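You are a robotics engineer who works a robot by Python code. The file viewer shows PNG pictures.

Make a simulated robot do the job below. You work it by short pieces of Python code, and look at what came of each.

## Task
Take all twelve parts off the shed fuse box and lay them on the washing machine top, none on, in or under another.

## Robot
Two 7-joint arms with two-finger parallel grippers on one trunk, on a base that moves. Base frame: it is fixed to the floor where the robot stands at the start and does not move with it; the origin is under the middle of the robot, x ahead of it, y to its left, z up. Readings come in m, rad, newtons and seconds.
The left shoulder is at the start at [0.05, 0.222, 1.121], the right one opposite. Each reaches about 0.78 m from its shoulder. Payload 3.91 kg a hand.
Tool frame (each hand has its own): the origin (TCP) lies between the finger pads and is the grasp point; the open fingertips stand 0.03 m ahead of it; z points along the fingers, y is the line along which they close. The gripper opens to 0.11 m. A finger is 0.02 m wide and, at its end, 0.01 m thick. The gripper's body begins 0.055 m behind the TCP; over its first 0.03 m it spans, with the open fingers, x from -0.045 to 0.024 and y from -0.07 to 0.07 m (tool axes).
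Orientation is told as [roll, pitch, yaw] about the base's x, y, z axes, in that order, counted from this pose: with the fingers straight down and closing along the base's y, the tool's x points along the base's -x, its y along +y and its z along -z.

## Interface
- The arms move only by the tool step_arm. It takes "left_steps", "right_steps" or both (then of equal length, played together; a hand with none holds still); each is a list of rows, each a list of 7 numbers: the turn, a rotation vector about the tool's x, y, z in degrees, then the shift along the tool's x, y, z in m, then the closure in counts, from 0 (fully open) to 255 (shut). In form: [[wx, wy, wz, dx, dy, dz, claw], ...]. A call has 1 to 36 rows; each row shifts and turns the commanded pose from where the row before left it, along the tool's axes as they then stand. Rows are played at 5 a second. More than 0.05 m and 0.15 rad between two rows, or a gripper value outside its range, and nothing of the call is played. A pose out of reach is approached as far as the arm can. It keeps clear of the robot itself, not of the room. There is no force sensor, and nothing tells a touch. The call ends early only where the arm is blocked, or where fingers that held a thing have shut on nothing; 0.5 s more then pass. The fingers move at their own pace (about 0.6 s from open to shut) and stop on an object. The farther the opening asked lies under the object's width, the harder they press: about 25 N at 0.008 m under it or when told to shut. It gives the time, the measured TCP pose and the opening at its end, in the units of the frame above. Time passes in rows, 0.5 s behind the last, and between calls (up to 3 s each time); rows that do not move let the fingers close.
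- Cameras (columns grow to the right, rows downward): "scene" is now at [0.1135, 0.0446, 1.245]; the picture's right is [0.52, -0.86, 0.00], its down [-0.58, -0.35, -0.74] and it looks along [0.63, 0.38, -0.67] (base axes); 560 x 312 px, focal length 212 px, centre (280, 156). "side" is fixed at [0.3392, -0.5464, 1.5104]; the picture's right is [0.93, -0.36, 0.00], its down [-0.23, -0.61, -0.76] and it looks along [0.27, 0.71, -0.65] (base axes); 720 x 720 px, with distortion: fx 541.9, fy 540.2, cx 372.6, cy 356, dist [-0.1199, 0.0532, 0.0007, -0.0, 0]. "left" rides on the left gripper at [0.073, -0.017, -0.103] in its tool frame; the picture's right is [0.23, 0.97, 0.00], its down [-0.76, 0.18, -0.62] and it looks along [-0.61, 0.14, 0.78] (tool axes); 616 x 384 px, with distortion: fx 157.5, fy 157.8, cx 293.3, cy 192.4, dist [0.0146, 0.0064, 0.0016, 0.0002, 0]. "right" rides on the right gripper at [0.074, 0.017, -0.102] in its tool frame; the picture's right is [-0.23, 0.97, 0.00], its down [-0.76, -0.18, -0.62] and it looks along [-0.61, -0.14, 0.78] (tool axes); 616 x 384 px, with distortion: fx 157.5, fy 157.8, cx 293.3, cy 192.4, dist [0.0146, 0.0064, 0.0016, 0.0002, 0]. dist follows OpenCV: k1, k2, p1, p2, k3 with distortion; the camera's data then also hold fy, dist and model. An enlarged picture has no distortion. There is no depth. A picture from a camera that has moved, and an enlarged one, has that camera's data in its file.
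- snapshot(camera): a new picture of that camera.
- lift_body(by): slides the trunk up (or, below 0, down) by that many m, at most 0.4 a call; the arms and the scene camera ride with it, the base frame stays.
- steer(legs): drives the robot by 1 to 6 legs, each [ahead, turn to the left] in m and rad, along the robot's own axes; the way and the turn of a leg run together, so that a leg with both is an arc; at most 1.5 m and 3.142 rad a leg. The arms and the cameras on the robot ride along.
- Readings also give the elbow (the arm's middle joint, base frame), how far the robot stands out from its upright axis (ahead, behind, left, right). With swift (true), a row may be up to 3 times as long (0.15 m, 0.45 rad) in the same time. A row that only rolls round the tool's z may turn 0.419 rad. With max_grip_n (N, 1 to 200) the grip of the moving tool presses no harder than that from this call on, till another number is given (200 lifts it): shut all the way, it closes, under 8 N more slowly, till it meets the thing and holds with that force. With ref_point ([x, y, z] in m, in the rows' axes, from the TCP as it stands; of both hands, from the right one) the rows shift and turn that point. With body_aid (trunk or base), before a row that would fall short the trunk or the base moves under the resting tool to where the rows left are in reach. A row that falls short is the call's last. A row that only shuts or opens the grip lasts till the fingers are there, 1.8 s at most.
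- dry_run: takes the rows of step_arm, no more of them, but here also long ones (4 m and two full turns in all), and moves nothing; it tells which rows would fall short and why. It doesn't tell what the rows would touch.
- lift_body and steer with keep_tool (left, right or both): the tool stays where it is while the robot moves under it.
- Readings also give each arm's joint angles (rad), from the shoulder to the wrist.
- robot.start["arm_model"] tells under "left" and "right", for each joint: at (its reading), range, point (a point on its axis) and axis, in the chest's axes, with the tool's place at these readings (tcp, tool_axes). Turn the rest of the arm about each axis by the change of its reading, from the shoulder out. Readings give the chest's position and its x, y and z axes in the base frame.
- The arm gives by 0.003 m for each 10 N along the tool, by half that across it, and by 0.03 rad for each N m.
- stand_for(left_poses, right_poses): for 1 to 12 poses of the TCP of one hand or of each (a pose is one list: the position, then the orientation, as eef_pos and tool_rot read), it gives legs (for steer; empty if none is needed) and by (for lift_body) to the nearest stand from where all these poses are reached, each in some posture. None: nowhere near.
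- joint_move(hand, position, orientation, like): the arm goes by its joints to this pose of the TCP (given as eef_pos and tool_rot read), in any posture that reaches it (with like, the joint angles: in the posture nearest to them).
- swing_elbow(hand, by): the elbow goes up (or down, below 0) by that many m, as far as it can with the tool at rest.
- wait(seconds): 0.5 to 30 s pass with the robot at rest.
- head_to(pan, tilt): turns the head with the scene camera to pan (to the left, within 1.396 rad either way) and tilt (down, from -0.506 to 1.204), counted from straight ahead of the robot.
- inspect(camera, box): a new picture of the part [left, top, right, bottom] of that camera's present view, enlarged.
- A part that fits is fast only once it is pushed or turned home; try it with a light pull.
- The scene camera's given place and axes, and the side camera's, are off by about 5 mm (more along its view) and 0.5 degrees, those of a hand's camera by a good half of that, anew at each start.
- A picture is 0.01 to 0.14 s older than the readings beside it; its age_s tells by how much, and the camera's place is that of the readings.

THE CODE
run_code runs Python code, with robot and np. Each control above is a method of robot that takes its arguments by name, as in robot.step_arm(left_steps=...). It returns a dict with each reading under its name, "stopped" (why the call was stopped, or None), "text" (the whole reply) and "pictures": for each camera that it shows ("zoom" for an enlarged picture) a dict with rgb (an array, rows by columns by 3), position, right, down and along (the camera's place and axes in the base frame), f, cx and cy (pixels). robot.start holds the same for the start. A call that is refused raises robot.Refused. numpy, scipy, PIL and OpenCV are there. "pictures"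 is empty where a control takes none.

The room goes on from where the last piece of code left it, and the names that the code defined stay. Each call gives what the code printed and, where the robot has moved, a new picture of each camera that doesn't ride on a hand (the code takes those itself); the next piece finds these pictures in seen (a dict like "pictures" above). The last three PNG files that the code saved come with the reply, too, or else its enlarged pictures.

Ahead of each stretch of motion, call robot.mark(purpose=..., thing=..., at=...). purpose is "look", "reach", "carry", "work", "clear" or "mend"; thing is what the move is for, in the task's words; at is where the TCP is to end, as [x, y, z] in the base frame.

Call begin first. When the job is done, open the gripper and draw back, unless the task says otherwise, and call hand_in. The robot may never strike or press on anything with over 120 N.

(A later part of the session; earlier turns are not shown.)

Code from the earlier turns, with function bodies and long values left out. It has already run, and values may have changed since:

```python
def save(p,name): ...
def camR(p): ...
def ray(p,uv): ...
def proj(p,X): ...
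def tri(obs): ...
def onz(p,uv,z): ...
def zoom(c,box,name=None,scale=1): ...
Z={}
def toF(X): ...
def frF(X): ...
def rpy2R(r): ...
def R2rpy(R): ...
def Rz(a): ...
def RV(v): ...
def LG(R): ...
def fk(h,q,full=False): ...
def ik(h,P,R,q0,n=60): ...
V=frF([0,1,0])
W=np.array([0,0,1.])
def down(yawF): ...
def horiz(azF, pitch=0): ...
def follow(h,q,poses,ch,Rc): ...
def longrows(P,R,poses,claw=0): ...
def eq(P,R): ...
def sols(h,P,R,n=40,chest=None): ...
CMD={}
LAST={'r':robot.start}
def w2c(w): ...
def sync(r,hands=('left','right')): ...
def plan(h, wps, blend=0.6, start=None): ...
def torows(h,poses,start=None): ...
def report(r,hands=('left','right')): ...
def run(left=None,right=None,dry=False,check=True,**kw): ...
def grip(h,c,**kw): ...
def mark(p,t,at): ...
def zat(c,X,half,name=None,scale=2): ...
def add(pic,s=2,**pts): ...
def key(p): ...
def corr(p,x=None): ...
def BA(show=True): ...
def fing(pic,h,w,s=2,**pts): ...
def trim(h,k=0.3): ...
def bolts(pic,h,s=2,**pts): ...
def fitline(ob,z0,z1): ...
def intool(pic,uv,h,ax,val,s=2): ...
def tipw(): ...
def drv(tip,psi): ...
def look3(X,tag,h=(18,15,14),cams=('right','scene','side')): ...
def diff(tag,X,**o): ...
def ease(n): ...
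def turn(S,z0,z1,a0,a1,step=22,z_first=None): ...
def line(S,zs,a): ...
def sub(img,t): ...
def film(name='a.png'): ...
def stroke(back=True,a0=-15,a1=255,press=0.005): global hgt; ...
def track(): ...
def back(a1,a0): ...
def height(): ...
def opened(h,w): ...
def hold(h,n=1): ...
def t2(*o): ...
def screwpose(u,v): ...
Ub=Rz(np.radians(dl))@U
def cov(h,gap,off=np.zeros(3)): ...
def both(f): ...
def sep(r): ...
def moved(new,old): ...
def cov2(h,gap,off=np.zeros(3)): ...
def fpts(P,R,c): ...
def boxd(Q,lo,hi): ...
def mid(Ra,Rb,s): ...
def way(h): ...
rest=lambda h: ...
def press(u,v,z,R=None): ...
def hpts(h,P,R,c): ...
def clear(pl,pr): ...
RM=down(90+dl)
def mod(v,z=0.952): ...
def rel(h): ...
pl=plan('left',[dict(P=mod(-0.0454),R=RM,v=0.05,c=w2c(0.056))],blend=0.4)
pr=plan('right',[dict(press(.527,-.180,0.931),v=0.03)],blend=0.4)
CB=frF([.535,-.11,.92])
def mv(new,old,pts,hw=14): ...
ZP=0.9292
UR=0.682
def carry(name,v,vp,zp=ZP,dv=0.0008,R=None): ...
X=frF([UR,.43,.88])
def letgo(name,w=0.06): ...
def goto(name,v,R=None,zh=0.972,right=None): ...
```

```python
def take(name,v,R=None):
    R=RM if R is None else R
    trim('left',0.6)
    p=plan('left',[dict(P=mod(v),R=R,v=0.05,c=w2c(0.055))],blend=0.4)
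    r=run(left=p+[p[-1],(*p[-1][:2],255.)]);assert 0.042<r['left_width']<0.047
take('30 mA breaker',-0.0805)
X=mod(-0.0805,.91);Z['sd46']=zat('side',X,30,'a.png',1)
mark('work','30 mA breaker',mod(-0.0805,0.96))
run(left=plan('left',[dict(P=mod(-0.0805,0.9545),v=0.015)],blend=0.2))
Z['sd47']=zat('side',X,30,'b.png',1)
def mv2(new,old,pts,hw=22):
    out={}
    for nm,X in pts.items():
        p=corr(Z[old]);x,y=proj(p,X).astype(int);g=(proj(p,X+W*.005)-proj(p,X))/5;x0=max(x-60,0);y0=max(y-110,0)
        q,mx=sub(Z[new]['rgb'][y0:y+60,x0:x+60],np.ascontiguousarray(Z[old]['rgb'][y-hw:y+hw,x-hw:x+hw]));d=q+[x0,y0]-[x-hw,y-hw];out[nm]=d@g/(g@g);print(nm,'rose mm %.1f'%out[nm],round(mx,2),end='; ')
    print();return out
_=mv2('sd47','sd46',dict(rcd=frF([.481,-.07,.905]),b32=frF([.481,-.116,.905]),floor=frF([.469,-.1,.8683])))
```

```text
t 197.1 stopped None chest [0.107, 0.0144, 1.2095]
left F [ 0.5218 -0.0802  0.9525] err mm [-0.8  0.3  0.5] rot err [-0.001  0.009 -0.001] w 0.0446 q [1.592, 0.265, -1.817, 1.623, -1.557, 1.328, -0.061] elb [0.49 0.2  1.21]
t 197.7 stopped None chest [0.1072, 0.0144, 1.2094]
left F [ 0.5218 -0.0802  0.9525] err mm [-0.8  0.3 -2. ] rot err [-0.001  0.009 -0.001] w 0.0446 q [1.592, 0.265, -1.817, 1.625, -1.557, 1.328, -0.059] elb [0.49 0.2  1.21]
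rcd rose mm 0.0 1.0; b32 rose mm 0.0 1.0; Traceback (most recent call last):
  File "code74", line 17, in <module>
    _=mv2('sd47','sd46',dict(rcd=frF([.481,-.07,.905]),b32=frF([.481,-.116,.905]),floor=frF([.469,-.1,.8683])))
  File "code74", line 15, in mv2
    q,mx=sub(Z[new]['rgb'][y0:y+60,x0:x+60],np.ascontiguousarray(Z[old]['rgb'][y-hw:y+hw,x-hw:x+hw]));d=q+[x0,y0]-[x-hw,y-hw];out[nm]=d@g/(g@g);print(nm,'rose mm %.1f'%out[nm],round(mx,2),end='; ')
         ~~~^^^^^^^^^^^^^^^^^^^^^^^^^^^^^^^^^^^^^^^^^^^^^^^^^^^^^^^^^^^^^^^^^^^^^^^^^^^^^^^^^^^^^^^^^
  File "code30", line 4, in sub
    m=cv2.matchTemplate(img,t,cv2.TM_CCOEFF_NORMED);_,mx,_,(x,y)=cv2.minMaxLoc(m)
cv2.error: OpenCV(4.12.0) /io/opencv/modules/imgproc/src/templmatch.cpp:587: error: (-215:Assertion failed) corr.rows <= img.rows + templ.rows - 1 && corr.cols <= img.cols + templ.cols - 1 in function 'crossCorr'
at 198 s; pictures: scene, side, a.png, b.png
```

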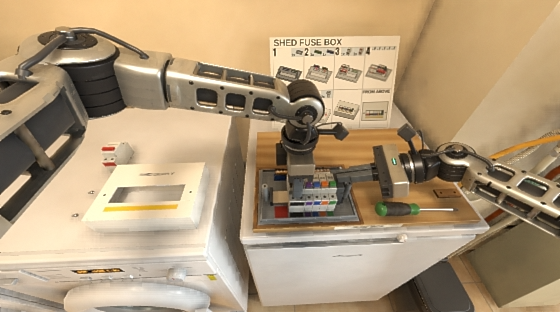

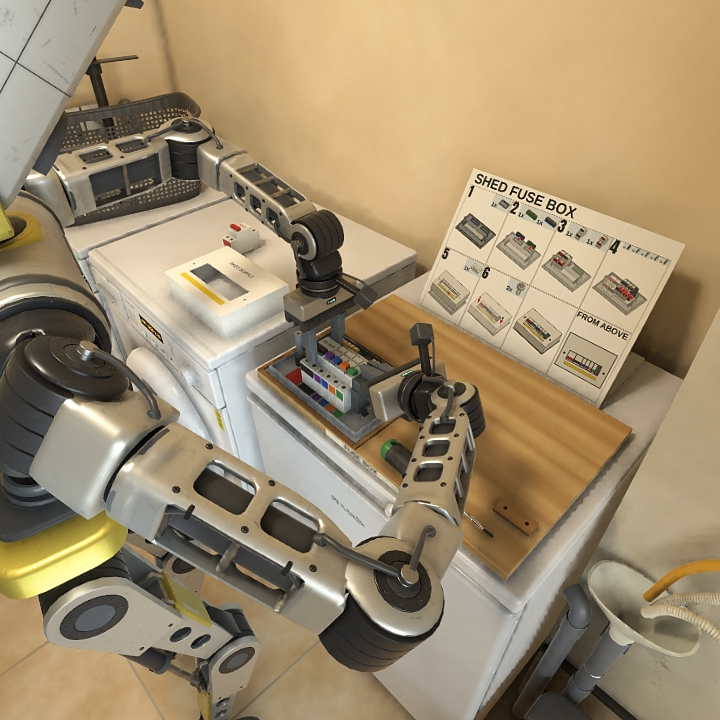

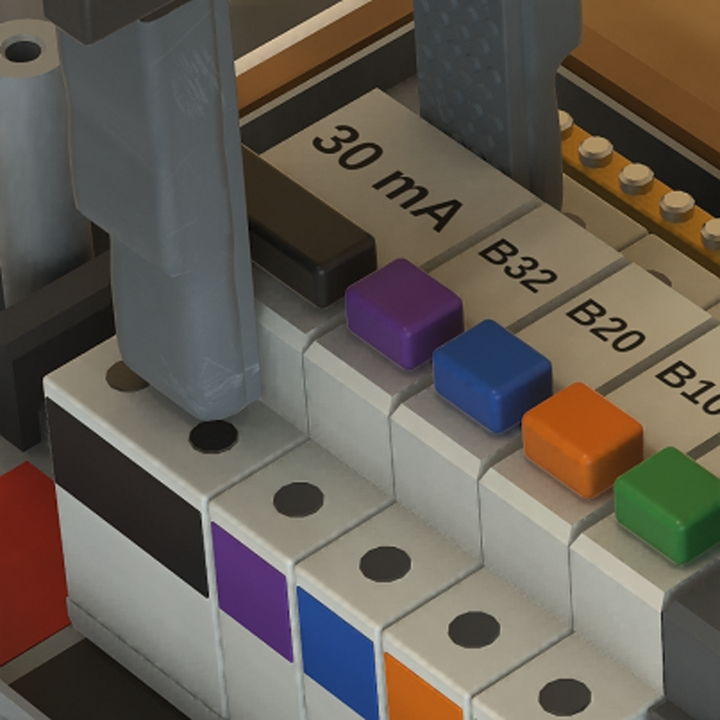

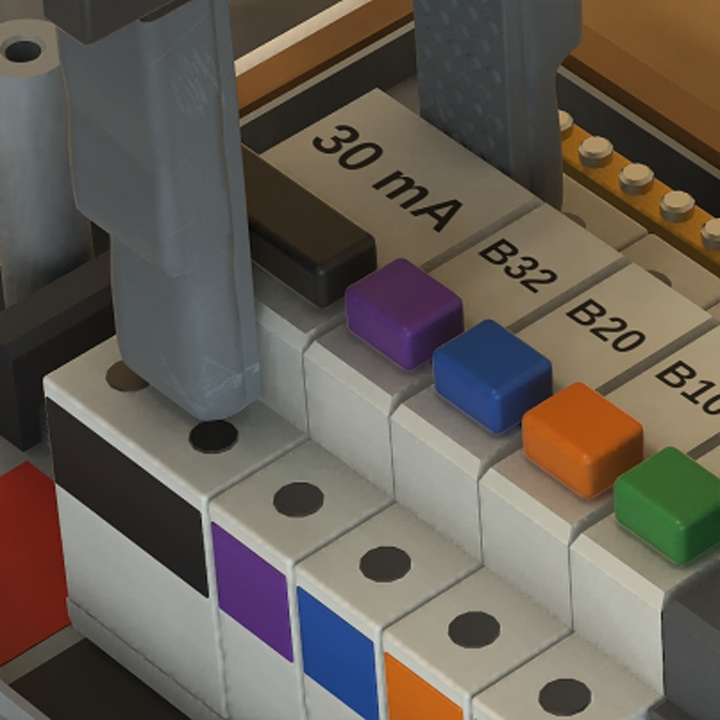

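```python
run(left=plan('left',[dict(P=mod(-0.0805,0.960),v=0.02)],blend=0.2))
Z['sd47']=zat('side',X,30,'b.png',1)
o=mv2('sd47','sd46',dict(rcd=frF([.481,-.068,.905]),b32=frF([.481,-.116,.905])))
assert o['rcd']>5 and abs(o['b32'])<1
ZP=0.9283
carry('30 mA breaker',-0.0805,0.37,zp=ZP);letgo('30 mA breaker');trim('left',0.6)
goto('B32 breaker',-0.1030)
Z['l48']=zat('left',mod(-0.103,.93),130,'b.png');Z['sc48']=zat('scene',CB,80,'c.png')
```

```text
t 198.5 stopped None chest [0.1072, 0.0145, 1.2095]
left F [ 0.5245 -0.08    0.9594] err mm [ 1.9  0.5 -0.6] rot err [-0.001  0.006  0.   ] w 0.0446 q [1.604, 0.267, -1.806, 1.623, -1.545, 1.34, -0.065] elb [0.48 0.2  1.21]
rcd rose mm 7.8 0.75; b32 rose mm 0.0 1.0; 
t 202.6 stopped None chest [0.1074, 0.0133, 1.208]
left F [0.682  0.3714 0.9285] err mm [-0.   1.4  0.2] rot err [-0.001  0.006  0.   ] w 0.0446 q [1.513, 0.969, -1.834, 0.963, -1.414, 1.304, -1.436] elb [0.41 0.39 1.19]
t 203.5 stopped None chest [0.1074, 0.0133, 1.2079]
left F [0.6814 0.3705 0.9267] err mm [-0.6  0.5 -1.6] rot err [-0.003  0.006 -0.002] w 0.0596 q [1.51, 0.965, -1.833, 0.958, -1.412, 1.3, -1.44] elb [0.4  0.39 1.19]
settled px [0.2 0.3] 0.99 (3.7 px a mm)
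t 207.3 stopped None chest [0.1065, 0.0138, 1.2092]
left F [ 0.5242 -0.1034  0.9724] err mm [ 1.4 -0.4  0.4] rot err [0. 0. 0.] w 0.0596 q [1.609, 0.195, -1.775, 1.555, -1.527, 1.375, -0.061] elb [0.49 0.18 1.22]
at 207 s; pictures: scene, side, a.png, b.png, c.png
```

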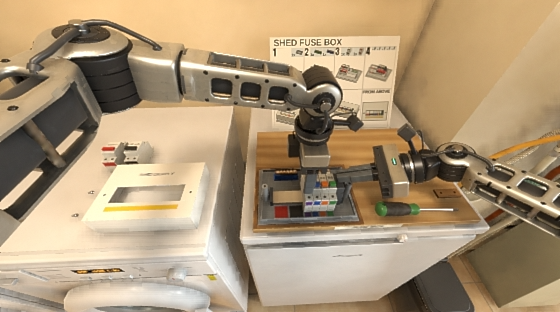

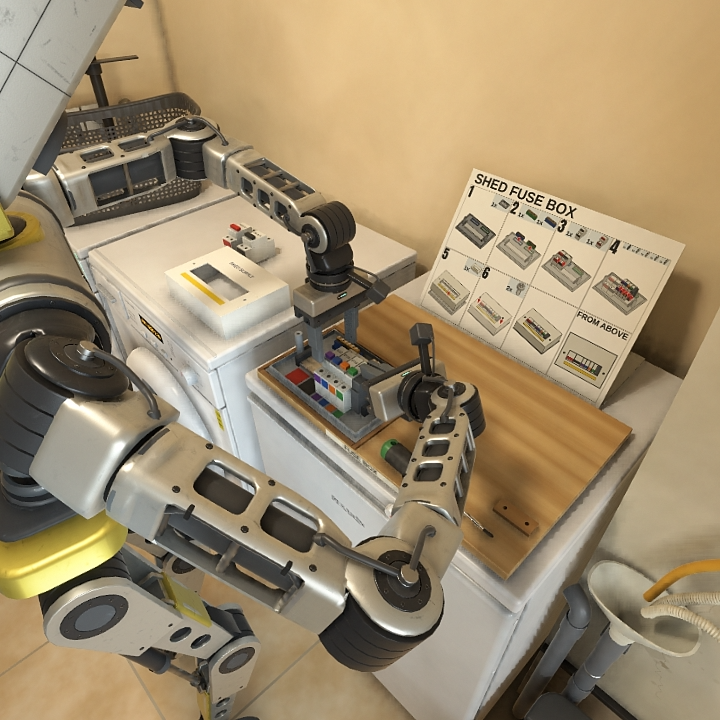

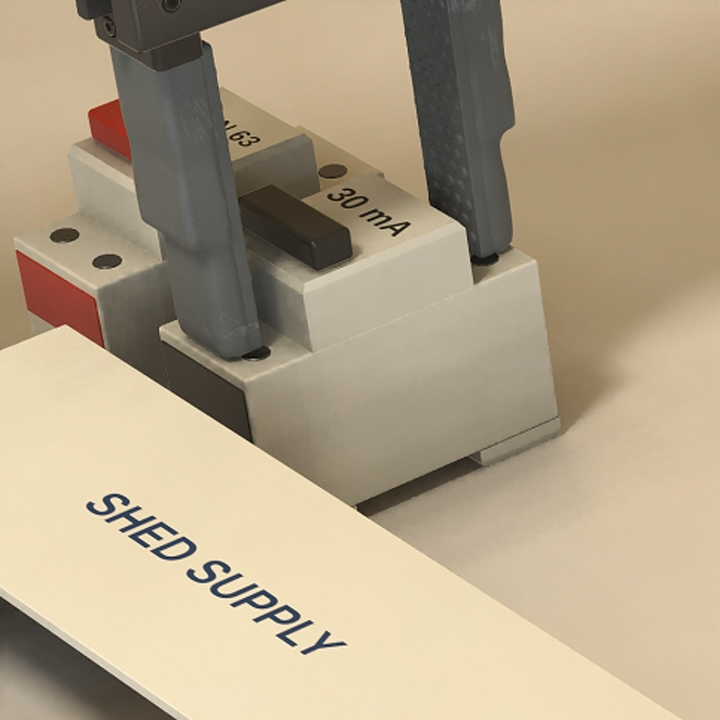

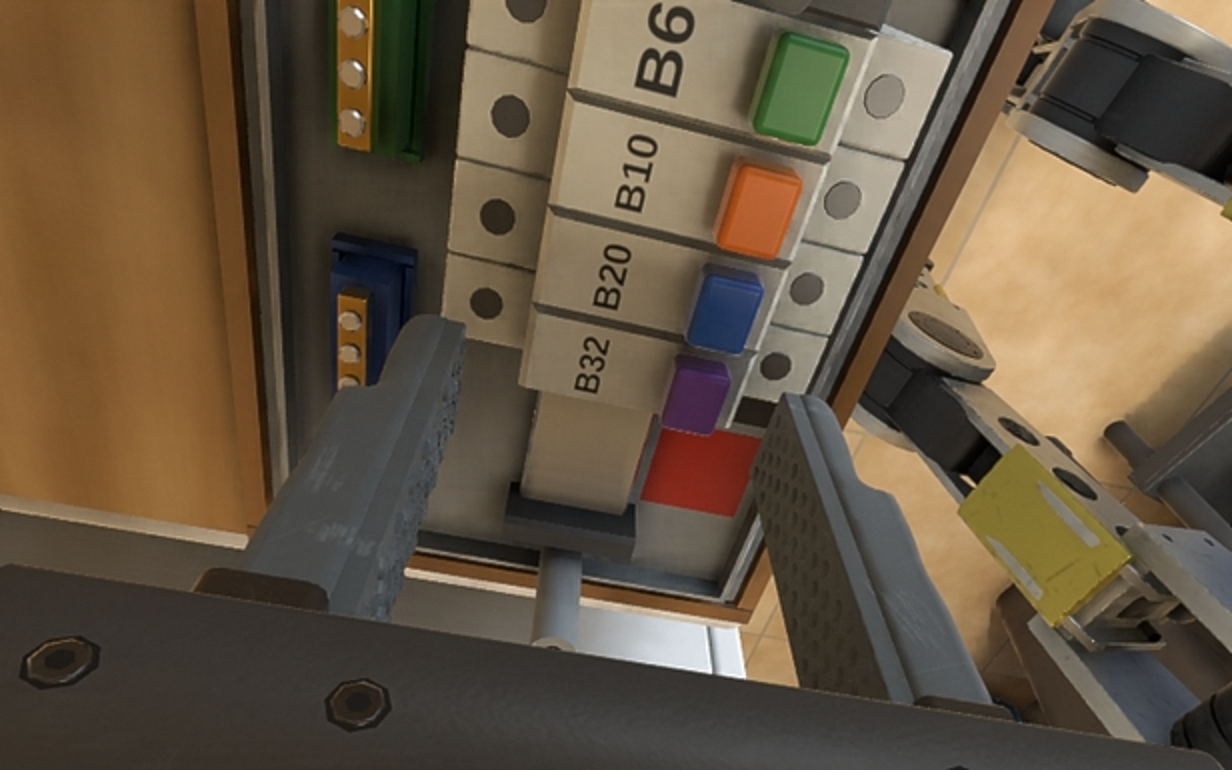

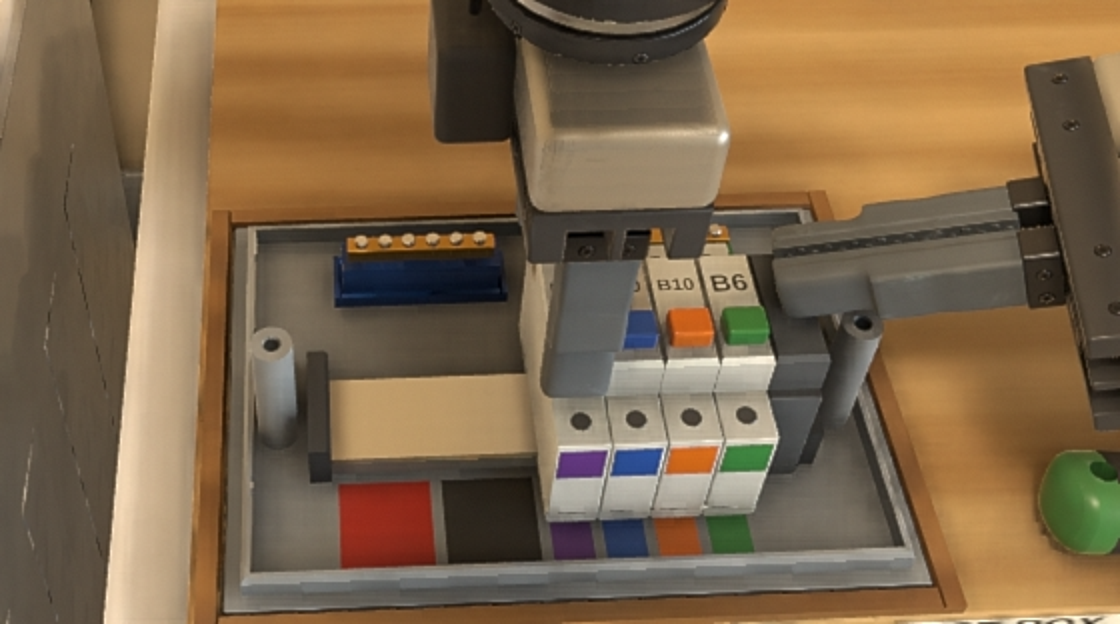

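```python
report(LAST['r'],['right'])
def pull(name,v,vm,R=None):
    R=RM if R is None else R
    X=frF([.50,vm,.9]);Z['p0']=zat('side',X,45)
    mark('work',name,mod(v,0.96))
    run(left=plan('left',[dict(P=CMD['left'][0]+W*0.008,v=0.02)],blend=0.2))
    Z['p1']=zat('side',X,45,'b.png',1)
    o=mv2('p1','p0',dict(mod=frF([.5105,vm-0.003,.942]),nb=frF([.4905,vm-0.018,.919]) if vm>-0.15 else frF([.469,-.1,.8683]),base=frF([.469,-.063,.8683])),hw=18)
    assert o['mod']>5 and abs(o['nb'])<1 and abs(o['base'])<1
def carry(name,v,vp,zp=None,R=None):
    R=RM if R is None else R;zp=zp or ZP
    T=frF([UR,vp,zp]);mark('carry',name,T)
    P=CMD['left'][0].copy();up=lambda z,d:P+W*z+V*d
    return run(left=plan('left',[dict(P=up(0.006,0.005),v=0.04),dict(P=up(0.07,0.025),v=0.14),dict(P=frF([UR-0.005,vp-0.035,1.015]),R=R,v=0.235),dict(P=T+W*0.055-V*0.008,v=0.2),dict(P=T+W*0.008,v=0.12),dict(P=T,v=0.025)],blend=0.5))
ZP=0.9288
take('B32 breaker',-0.103);pull('B32 breaker',-0.103,-0.1084)
carry('B32 breaker',-0.103,0.325);letgo('B32 breaker');trim('left',0.6)
goto('B20 breaker',-0.121)
Z['sc49']=zat('scene',CB+W*0.05,130,'c.png')
```

```text
t 207.3 stopped None chest [0.1065, 0.0138, 1.2092]
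right F [ 0.523  -0.2034  0.9575] err mm [0.1 0.3 6. ] rot err [ 0.012 -0.008 -0.003] w 0.0024 q [0.84, 0.911, -1.168, 1.627, -0.784, 0.866, -1.484] elb [ 0.24 -0.5   1.09]
t 209.5 stopped None chest [0.1064, 0.0137, 1.2092]
left F [ 0.5221 -0.1026  0.9518] err mm [-0.6  0.4 -0.2] rot err [0. 0. 0.] w 0.0442 q [1.576, 0.192, -1.799, 1.55, -1.56, 1.344, -0.056] elb [0.49 0.18 1.2 ]
t 210.5 stopped None chest [0.1066, 0.0138, 1.2093]
left F [ 0.5228 -0.1034  0.9599] err mm [ 0.  -0.4 -0.1] rot err [0. 0. 0.] w 0.0442 q [1.588, 0.195, -1.787, 1.555, -1.548, 1.358, -0.058] elb [0.49 0.18 1.21]
mod rose mm 23.4 0.64; nb rose mm 0.1 0.99; base rose mm 0.1 0.99; 
t 214.5 stopped None chest [0.108, 0.0156, 1.211]
left F [0.6811 0.3266 0.9293] err mm [-0.9  1.6  0.5] rot err [0. 0. 0.] w 0.0442 q [1.494, 0.948, -1.784, 1.077, -1.477, 1.307, -1.292] elb [0.41 0.38 1.19]
t 215.1 stopped None chest [0.1079, 0.0155, 1.211]
left F [0.68   0.3254 0.9292] err mm [-2.   0.4  0.4] rot err [0. 0. 0.] w 0.0604 q [1.494, 0.949, -1.784, 1.082, -1.478, 1.307, -1.288] elb [0.41 0.38 1.19]
settled px [2.  3.1] 1.0 (3.7 px a mm)
t 218.6 stopped None chest [0.1079, 0.0155, 1.2111]
left F [ 0.5258 -0.1211  0.9714] err mm [ 2.9 -0.1 -0.6] rot err [0. 0. 0.] w 0.0604 q [1.595, 0.138, -1.765, 1.491, -1.529, 1.382, -0.068] elb [0.49 0.16 1.22]
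at 219 s; pictures: scene, side, b.png, a.png, c.png
```

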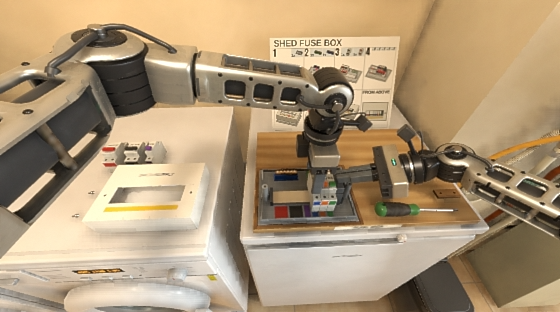

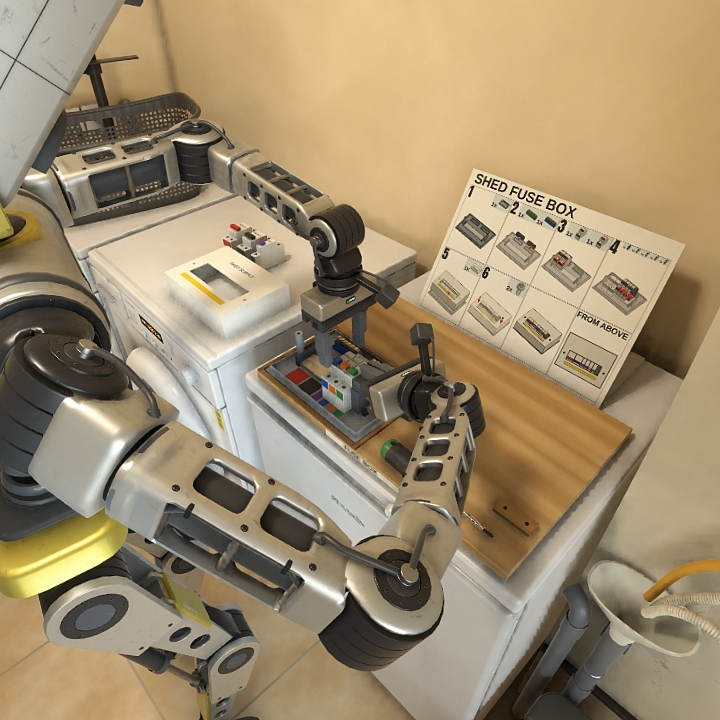

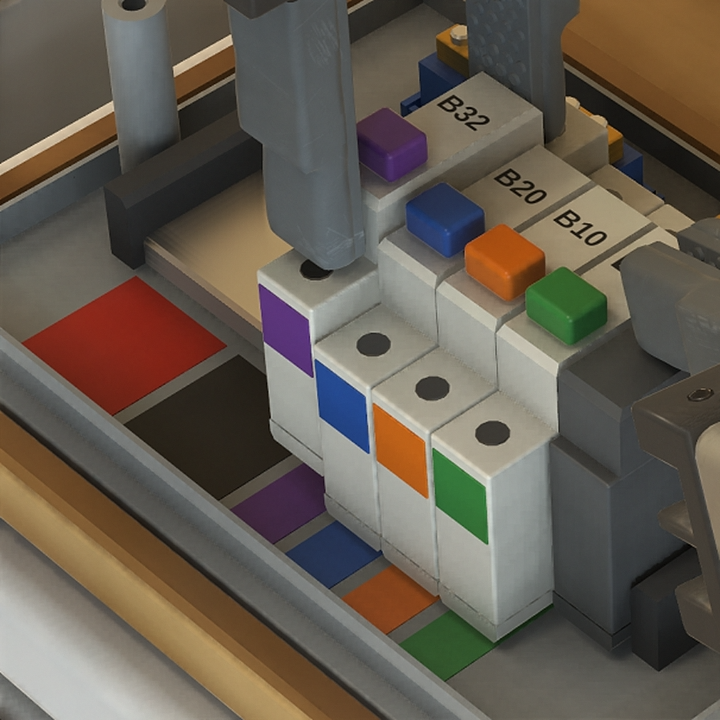

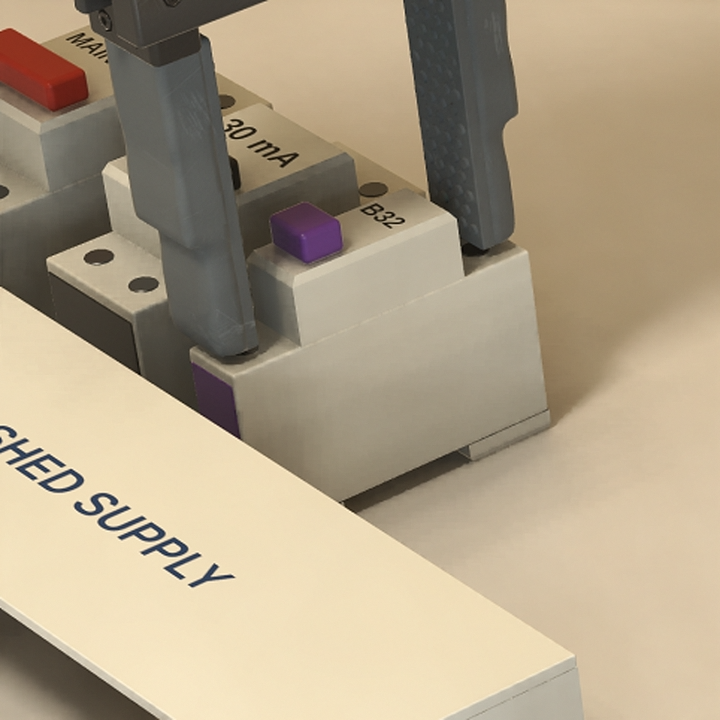

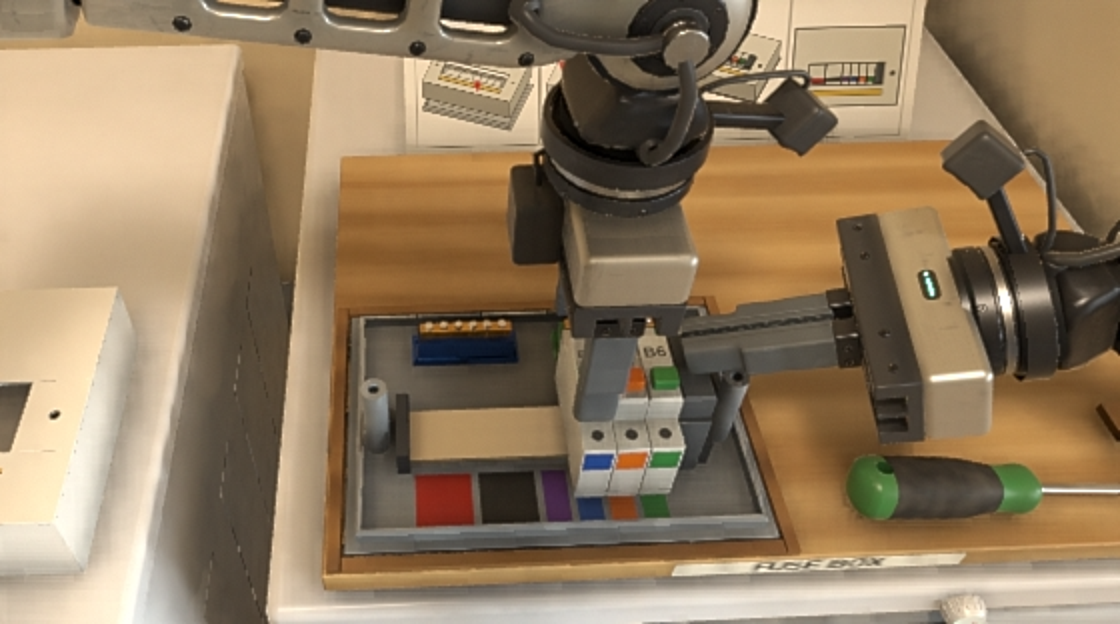

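```python
TILT=[0.]
def Rt(): return RV(Ub*-np.radians(TILT[0]))@RM
def toff(): return -0.03*Rt()[:,2]-0.03*W
def mod(v,z=0.952): return frF([0.5222-(v+0.028)*0.0073,v,z])+toff()
def pull(name,v,vm):
    X=frF([.50,vm,.9]);Z['p0']=zat('side',X,45)
    mark('work',name,mod(v,0.96))
    run(left=plan('left',[dict(P=CMD['left'][0]+W*0.008+V*0.0005,v=0.02)],blend=0.2))
    Z['p1']=zat('side',X,45,'b.png',1)
    o=mv2('p1','p0',dict(mod=frF([.481,vm+0.004,.908]),base=frF([.469,vm+0.045,.8683])),hw=16)
    assert 5<o['mod']<11 and abs(o['base'])<1
def carry(name,vp):
    T=frF([UR,vp,ZP])+toff();mark('carry',name,T)
    P=CMD['left'][0].copy();up=lambda z,d:P+W*z+V*d
    return run(left=plan('left',[dict(P=up(0.006,0.006),v=0.04),dict(P=up(0.07,0.03),v=0.14),dict(P=T+W*0.087-V*0.035,R=Rt(),v=0.235),dict(P=T+W*0.055-V*0.008,v=0.2),dict(P=T+W*0.008,v=0.12),dict(P=T,v=0.025)],blend=0.5))
ZP=0.9283
take('B20 breaker',-0.121);pull('B20 breaker',-0.121,-0.1264)
carry('B20 breaker',0.287);letgo('B20 breaker');trim('left',0.6)
TILT[0]=15.
goto('B10 breaker',-0.1405,R=Rt())
Z['sc49']=zat('scene',CB+W*0.05,130,'c.png')
```

```text
t 220.7 stopped None chest [0.1078, 0.0154, 1.2111]
left F [ 0.5228 -0.1214  0.9532] err mm [-0.1 -0.4  1.2] rot err [-0.002 -0.     0.   ] w 0.0443 q [1.562, 0.133, -1.787, 1.487, -1.559, 1.351, -0.061] elb [0.48 0.16 1.2 ]
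t 221.9 stopped None chest [0.108, 0.0155, 1.2111]
left F [ 0.5228 -0.1193  0.9596] err mm [-0.1  1.2 -0.4] rot err [-0.002 -0.     0.   ] w 0.0443 q [1.576, 0.141, -1.778, 1.497, -1.55, 1.363, -0.061] elb [0.48 0.16 1.21]
mod rose mm 6.9 0.81; base rose mm 0.0 1.0; 
t 225.9 stopped None chest [0.1072, 0.0144, 1.2111]
left F [0.6818 0.2879 0.928 ] err mm [-0.2  0.9 -0.3] rot err [-0.002 -0.     0.   ] w 0.0443 q [1.513, 0.909, -1.805, 1.147, -1.485, 1.302, -1.183] elb [0.41 0.37 1.19]
t 226.5 stopped None chest [0.1072, 0.0144, 1.2111]
left F [0.6832 0.2883 0.9284] err mm [1.2 1.3 0.1] rot err [-0.002 -0.     0.   ] w 0.0603 q [1.511, 0.909, -1.805, 1.148, -1.485, 1.299, -1.182] elb [0.42 0.37 1.19]
settled px [0.1 0. ] 1.0 (3.7 px a mm)
t 230.0 stopped None chest [0.1072, 0.0153, 1.2129]
left F [ 0.522  -0.1336  0.9716] err mm [-0.9 -0.9  0.6] rot err [0.002 0.    0.004] w 0.0603 q [1.532, 0.267, -1.714, 1.623, -1.602, 1.162, -0.049] elb [0.48 0.2  1.2 ]
at 230 s; pictures: scene, side, b.png, a.png, c.png
```

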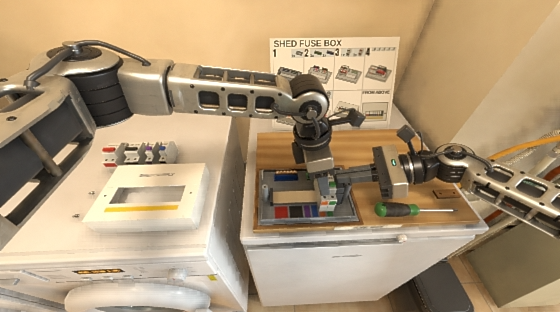

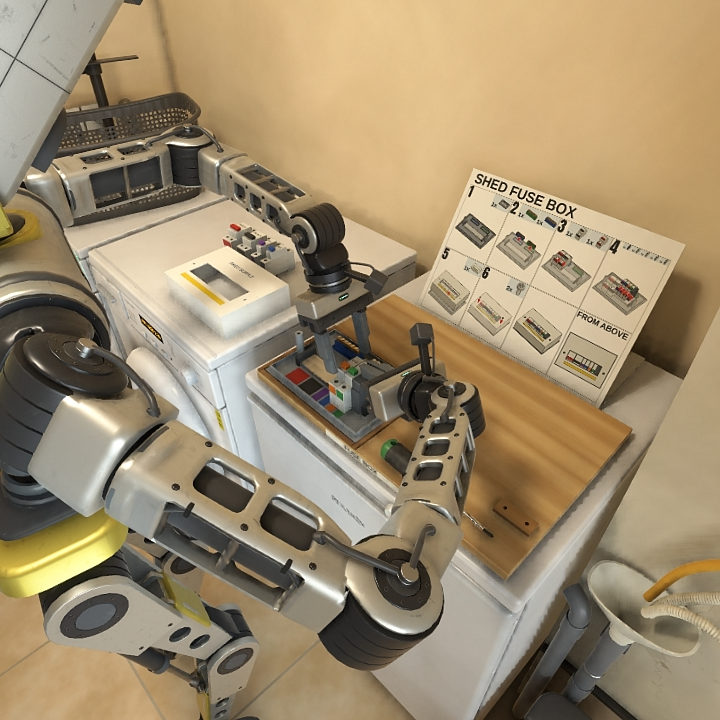

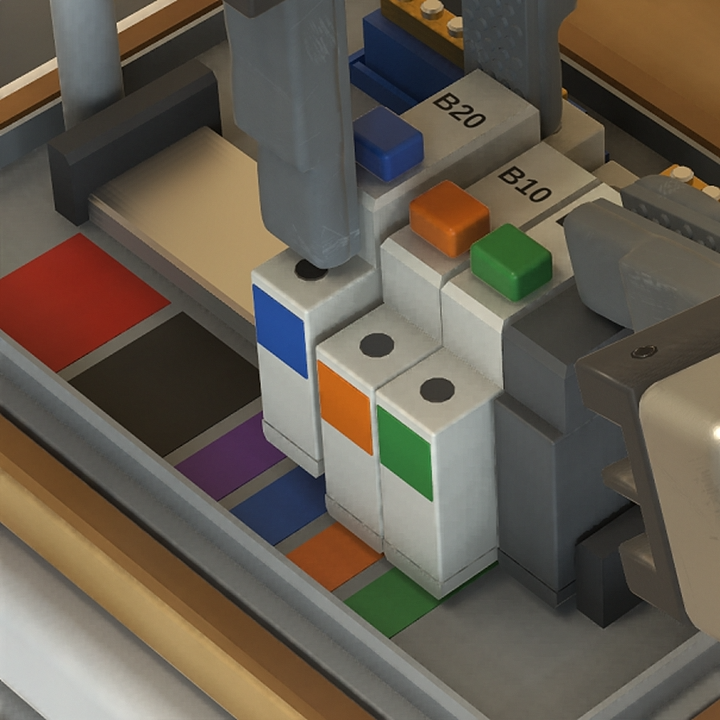

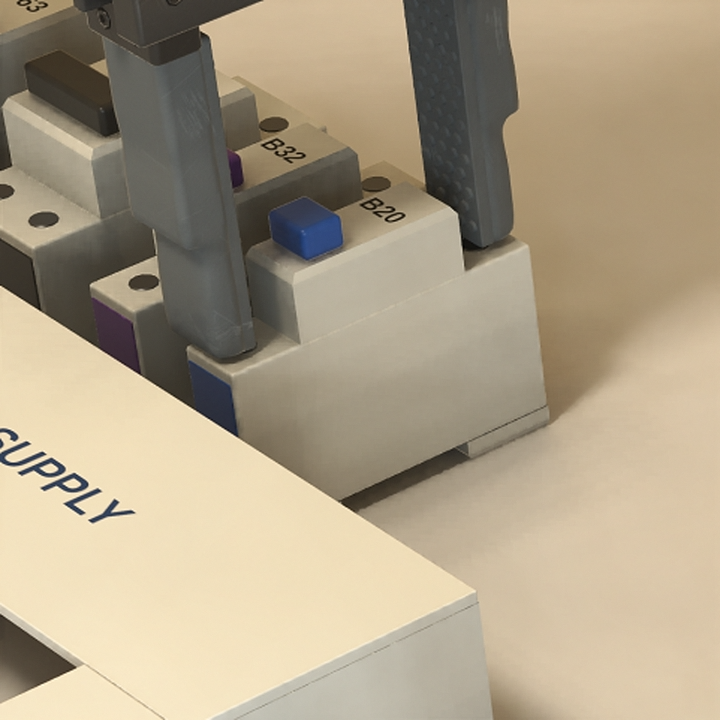

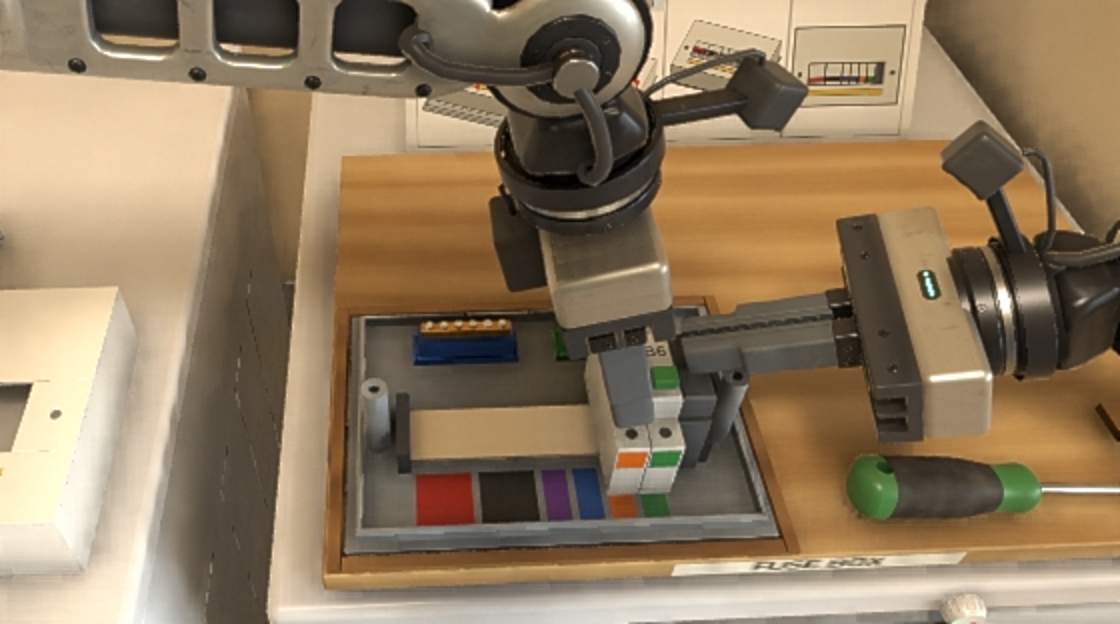

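```python
take('B10 breaker',-0.1405,R=Rt());pull('B10 breaker',-0.1405,-0.1444)
carry('B10 breaker',0.2475);letgo('B10 breaker');trim('left',0.6)
goto('B6 breaker',-0.158,R=Rt())
Z['sc49']=zat('scene',CB+W*0.05,130,'c.png');Z['l49']=zat('left',frF([.523,-.165,.935]),100,'b.png');report(LAST['r'],['right'])
```

```text
t 232.2 stopped None chest [0.107, 0.0153, 1.2129]
left F [ 0.5237 -0.1326  0.9521] err mm [0.7 0.1 1.1] rot err [-0.    -0.001 -0.004] w 0.0445 q [1.497, 0.265, -1.735, 1.606, -1.634, 1.131, -0.068] elb [0.48 0.19 1.19]
t 233.3 stopped None chest [0.1073, 0.0153, 1.2129]
left F [ 0.5232 -0.132   0.958 ] err mm [ 0.2  0.3 -1. ] rot err [-0.    -0.003 -0.003] w 0.0445 q [1.51, 0.269, -1.726, 1.614, -1.625, 1.143, -0.063] elb [0.48 0.2  1.19]
mod rose mm 5.9 0.93; base rose mm 0.0 1.0; 
t 237.3 stopped None chest [0.1068, 0.0139, 1.2102]
left F [0.6823 0.2552 0.9279] err mm [ 0.3 -0.   0.6] rot err [-0.002 -0.003 -0.003] w 0.0445 q [1.401, 0.929, -1.642, 1.114, -1.312, 1.257, -1.299] elb [0.41 0.38 1.18]
t 237.9 stopped None chest [0.1068, 0.0138, 1.2102]
left F [0.6819 0.2554 0.9276] err mm [-0.   0.1  0.3] rot err [-0.    -0.004 -0.005] w 0.0602 q [1.401, 0.93, -1.642, 1.115, -1.312, 1.257, -1.299] elb [0.41 0.38 1.18]
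settled px [-1.3  1.1] 0.96 (3.7 px a mm)
t 241.5 stopped None chest [0.1069, 0.0139, 1.2101]
left F [ 0.526  -0.1499  0.9715] err mm [2.9 0.4 0.5] rot err [ 0.003  0.002 -0.002] w 0.0603 q [1.527, 0.211, -1.7, 1.553, -1.592, 1.173, -0.072] elb [0.49 0.18 1.2 ]
t 241.5 stopped None chest [0.1069, 0.0139, 1.2101]
right F [ 0.5229 -0.2034  0.9575] err mm [0.1 0.3 6. ] rot err [ 0.01  -0.006 -0.002] w 0.0024 q [0.857, 0.915, -1.196, 1.625, -0.764, 0.857, -1.499] elb [ 0.24 -0.5   1.09]
at 241 s; pictures: scene, side, a.png, c.png, b.png
```

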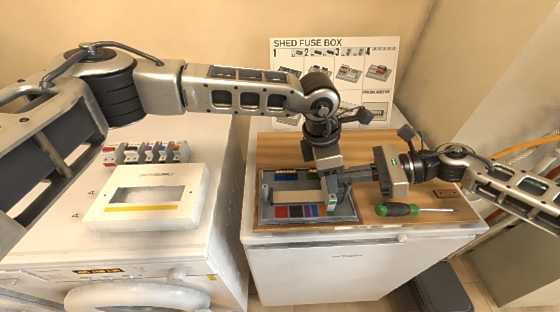

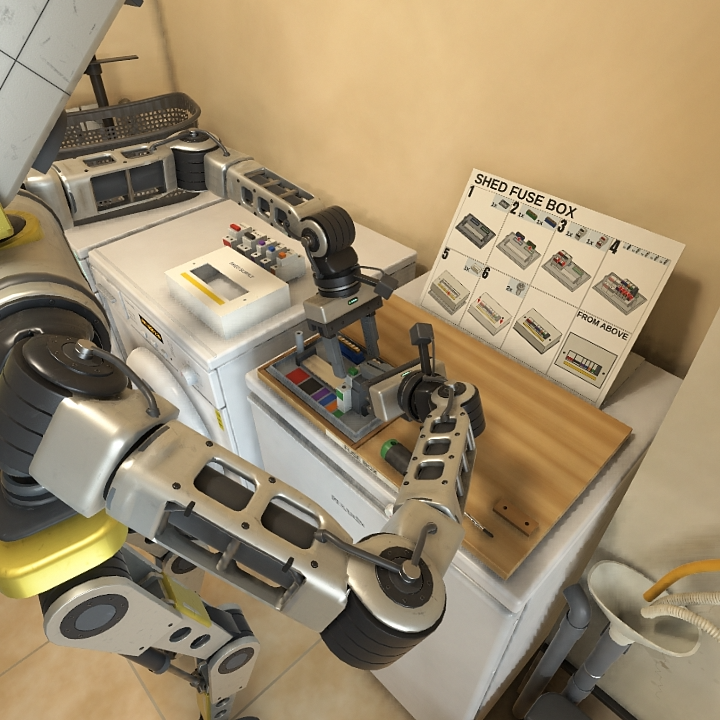

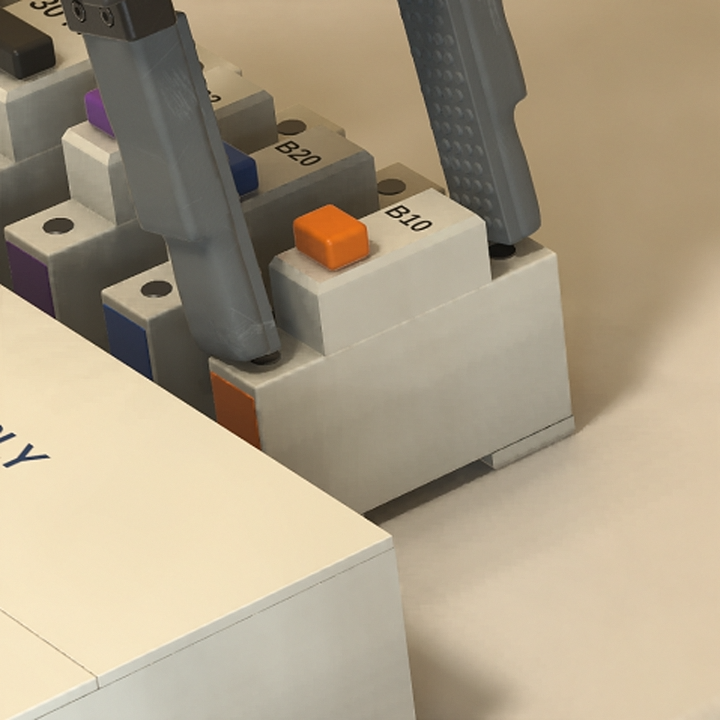

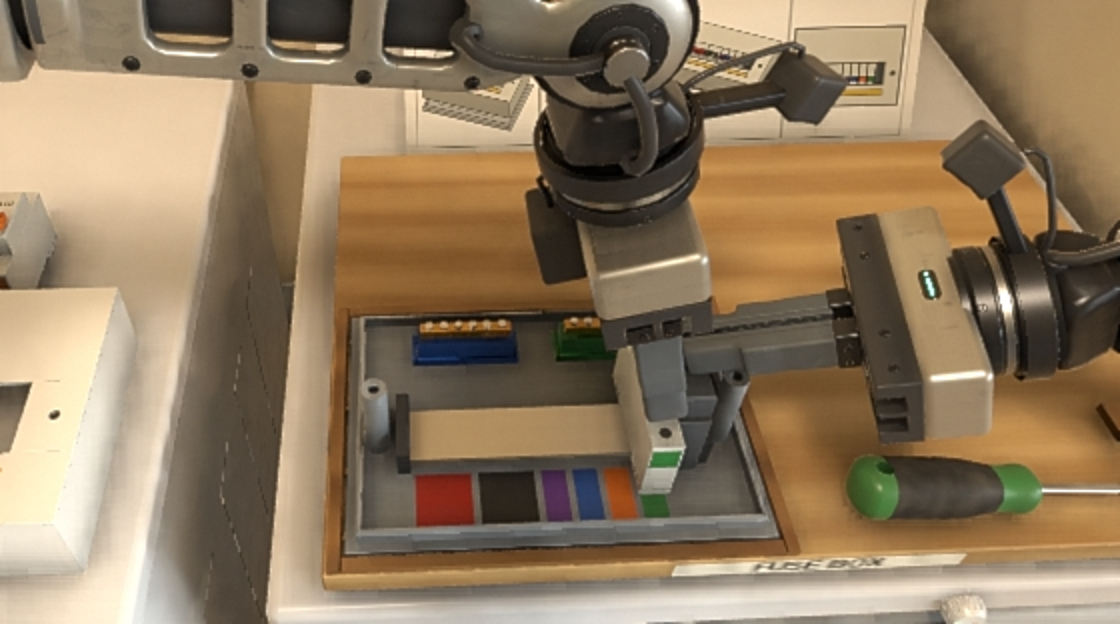

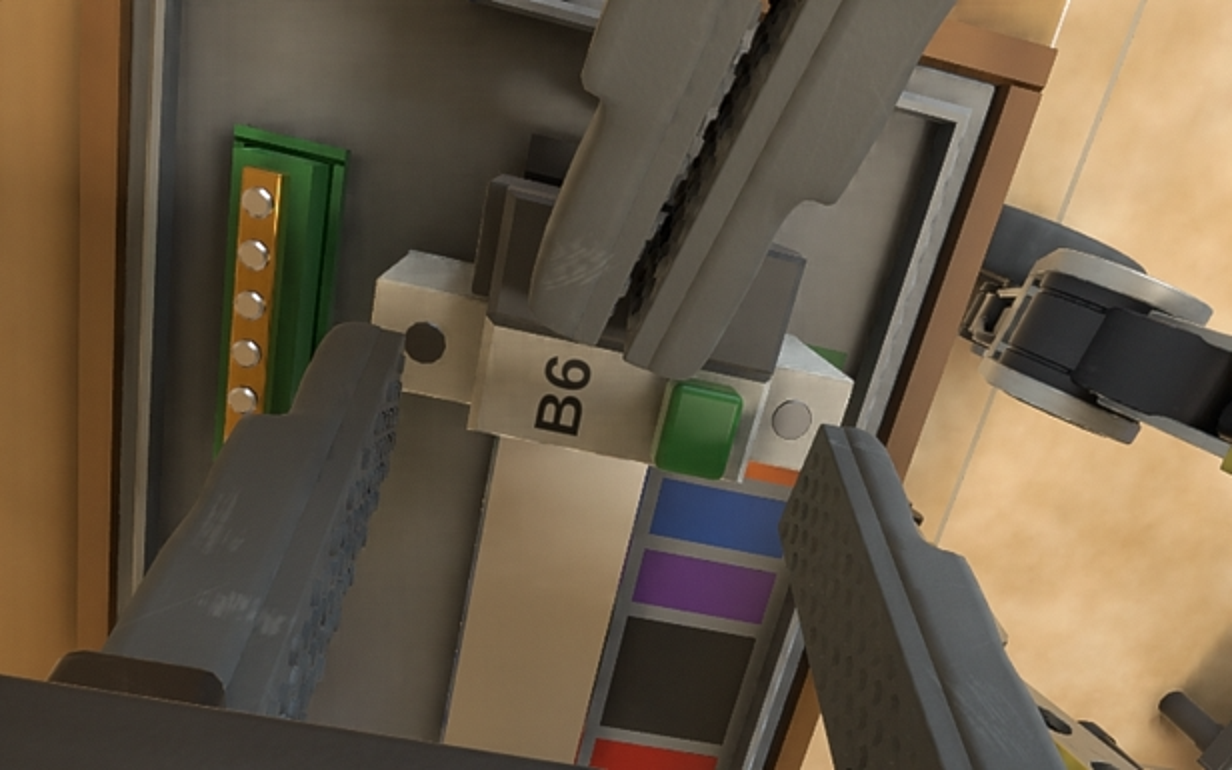

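```python
def pull(name,v,vm,dv=0.0015):
    X=frF([.50,vm,.9]);Z['p0']=zat('side',X,45)
    mark('work',name,mod(v,0.96))
    run(left=plan('left',[dict(P=CMD['left'][0]+W*0.0075+V*dv,v=0.02)],blend=0.2))
    Z['p1']=zat('side',X,45,'b.png',1)
    o=mv2('p1','p0',dict(mod=frF([.481,vm+0.004,.908]),base=frF([.469,vm+0.045,.8683])),hw=16)
    assert 4.5<o['mod']<11 and abs(o['base'])<1
take('B6 breaker',-0.158,R=Rt());pull('B6 breaker',-0.158,-0.1624)
carry('B6 breaker',0.21);letgo('B6 breaker');trim('left',0.6)
for o in [((1110,518),(1115,806)),((1202,487),(1152,785)),((1087,583),(1106,872)),((1223,539),(1172,830)),((1139,429),(1106,752)),((1014,210),(960,653))]: t2(('r41',*o[0],2),('sd40',*o[1],2))
Z['sd50']=zat('side',frF([.588,-.108,.885]),55,'b.png',2);Z['sc50']=zat('scene',frF([.588,-.108,.885]),45,'c.png')
```

```text
t 243.5 stopped None chest [0.107, 0.0139, 1.2101]
left F [ 0.5225 -0.1502  0.9513] err mm [-0.6 -0.   0.3] rot err [ 0.003 -0.001  0.005] w 0.0445 q [1.492, 0.206, -1.724, 1.55, -1.628, 1.14, -0.054] elb [0.49 0.18 1.19]
t 244.6 stopped None chest [0.1069, 0.0139, 1.2101]
left F [ 0.5227 -0.1484  0.9589] err mm [-0.4  0.4  0.4] rot err [ 0.003 -0.001  0.005] w 0.0445 q [1.506, 0.215, -1.716, 1.562, -1.618, 1.152, -0.052] elb [0.49 0.18 1.19]
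mod rose mm 7.4 0.79; base rose mm 0.0 1.0; 
t 248.5 stopped None chest [0.1068, 0.0139, 1.2101]
left F [0.68   0.2184 0.9273] err mm [-2.   0.7  0. ] rot err [-0.002  0.001  0.006] w 0.0445 q [1.396, 0.89, -1.63, 1.173, -1.347, 1.243, -1.187] elb [0.42 0.37 1.17]
t 249.1 stopped None chest [0.1068, 0.0138, 1.2101]
left F [0.6795 0.2186 0.9268] err mm [-2.4  0.9 -0.5] rot err [-0.003 -0.001  0.008] w 0.0605 q [1.395, 0.892, -1.63, 1.175, -1.347, 1.241, -1.187] elb [0.41 0.37 1.17]
settled px [2.7 2.9] 0.98 (3.7 px a mm)
[ 0.5805 -0.1855  0.8926] [0.8 0.8]
[ 0.5963 -0.182   0.8861] [0.5 0.5]
[ 0.5784 -0.1856  0.8743] [0.7 0.7]
[ 0.6008 -0.1842  0.8711] [0.6 0.6]
[ 0.5889 -0.175   0.896 ] [0.4 0.4]
[ 0.5881 -0.1306  0.897 ] [0.1 0.1]
at 249 s; pictures: scene, side, a.png, b.png, c.png
```

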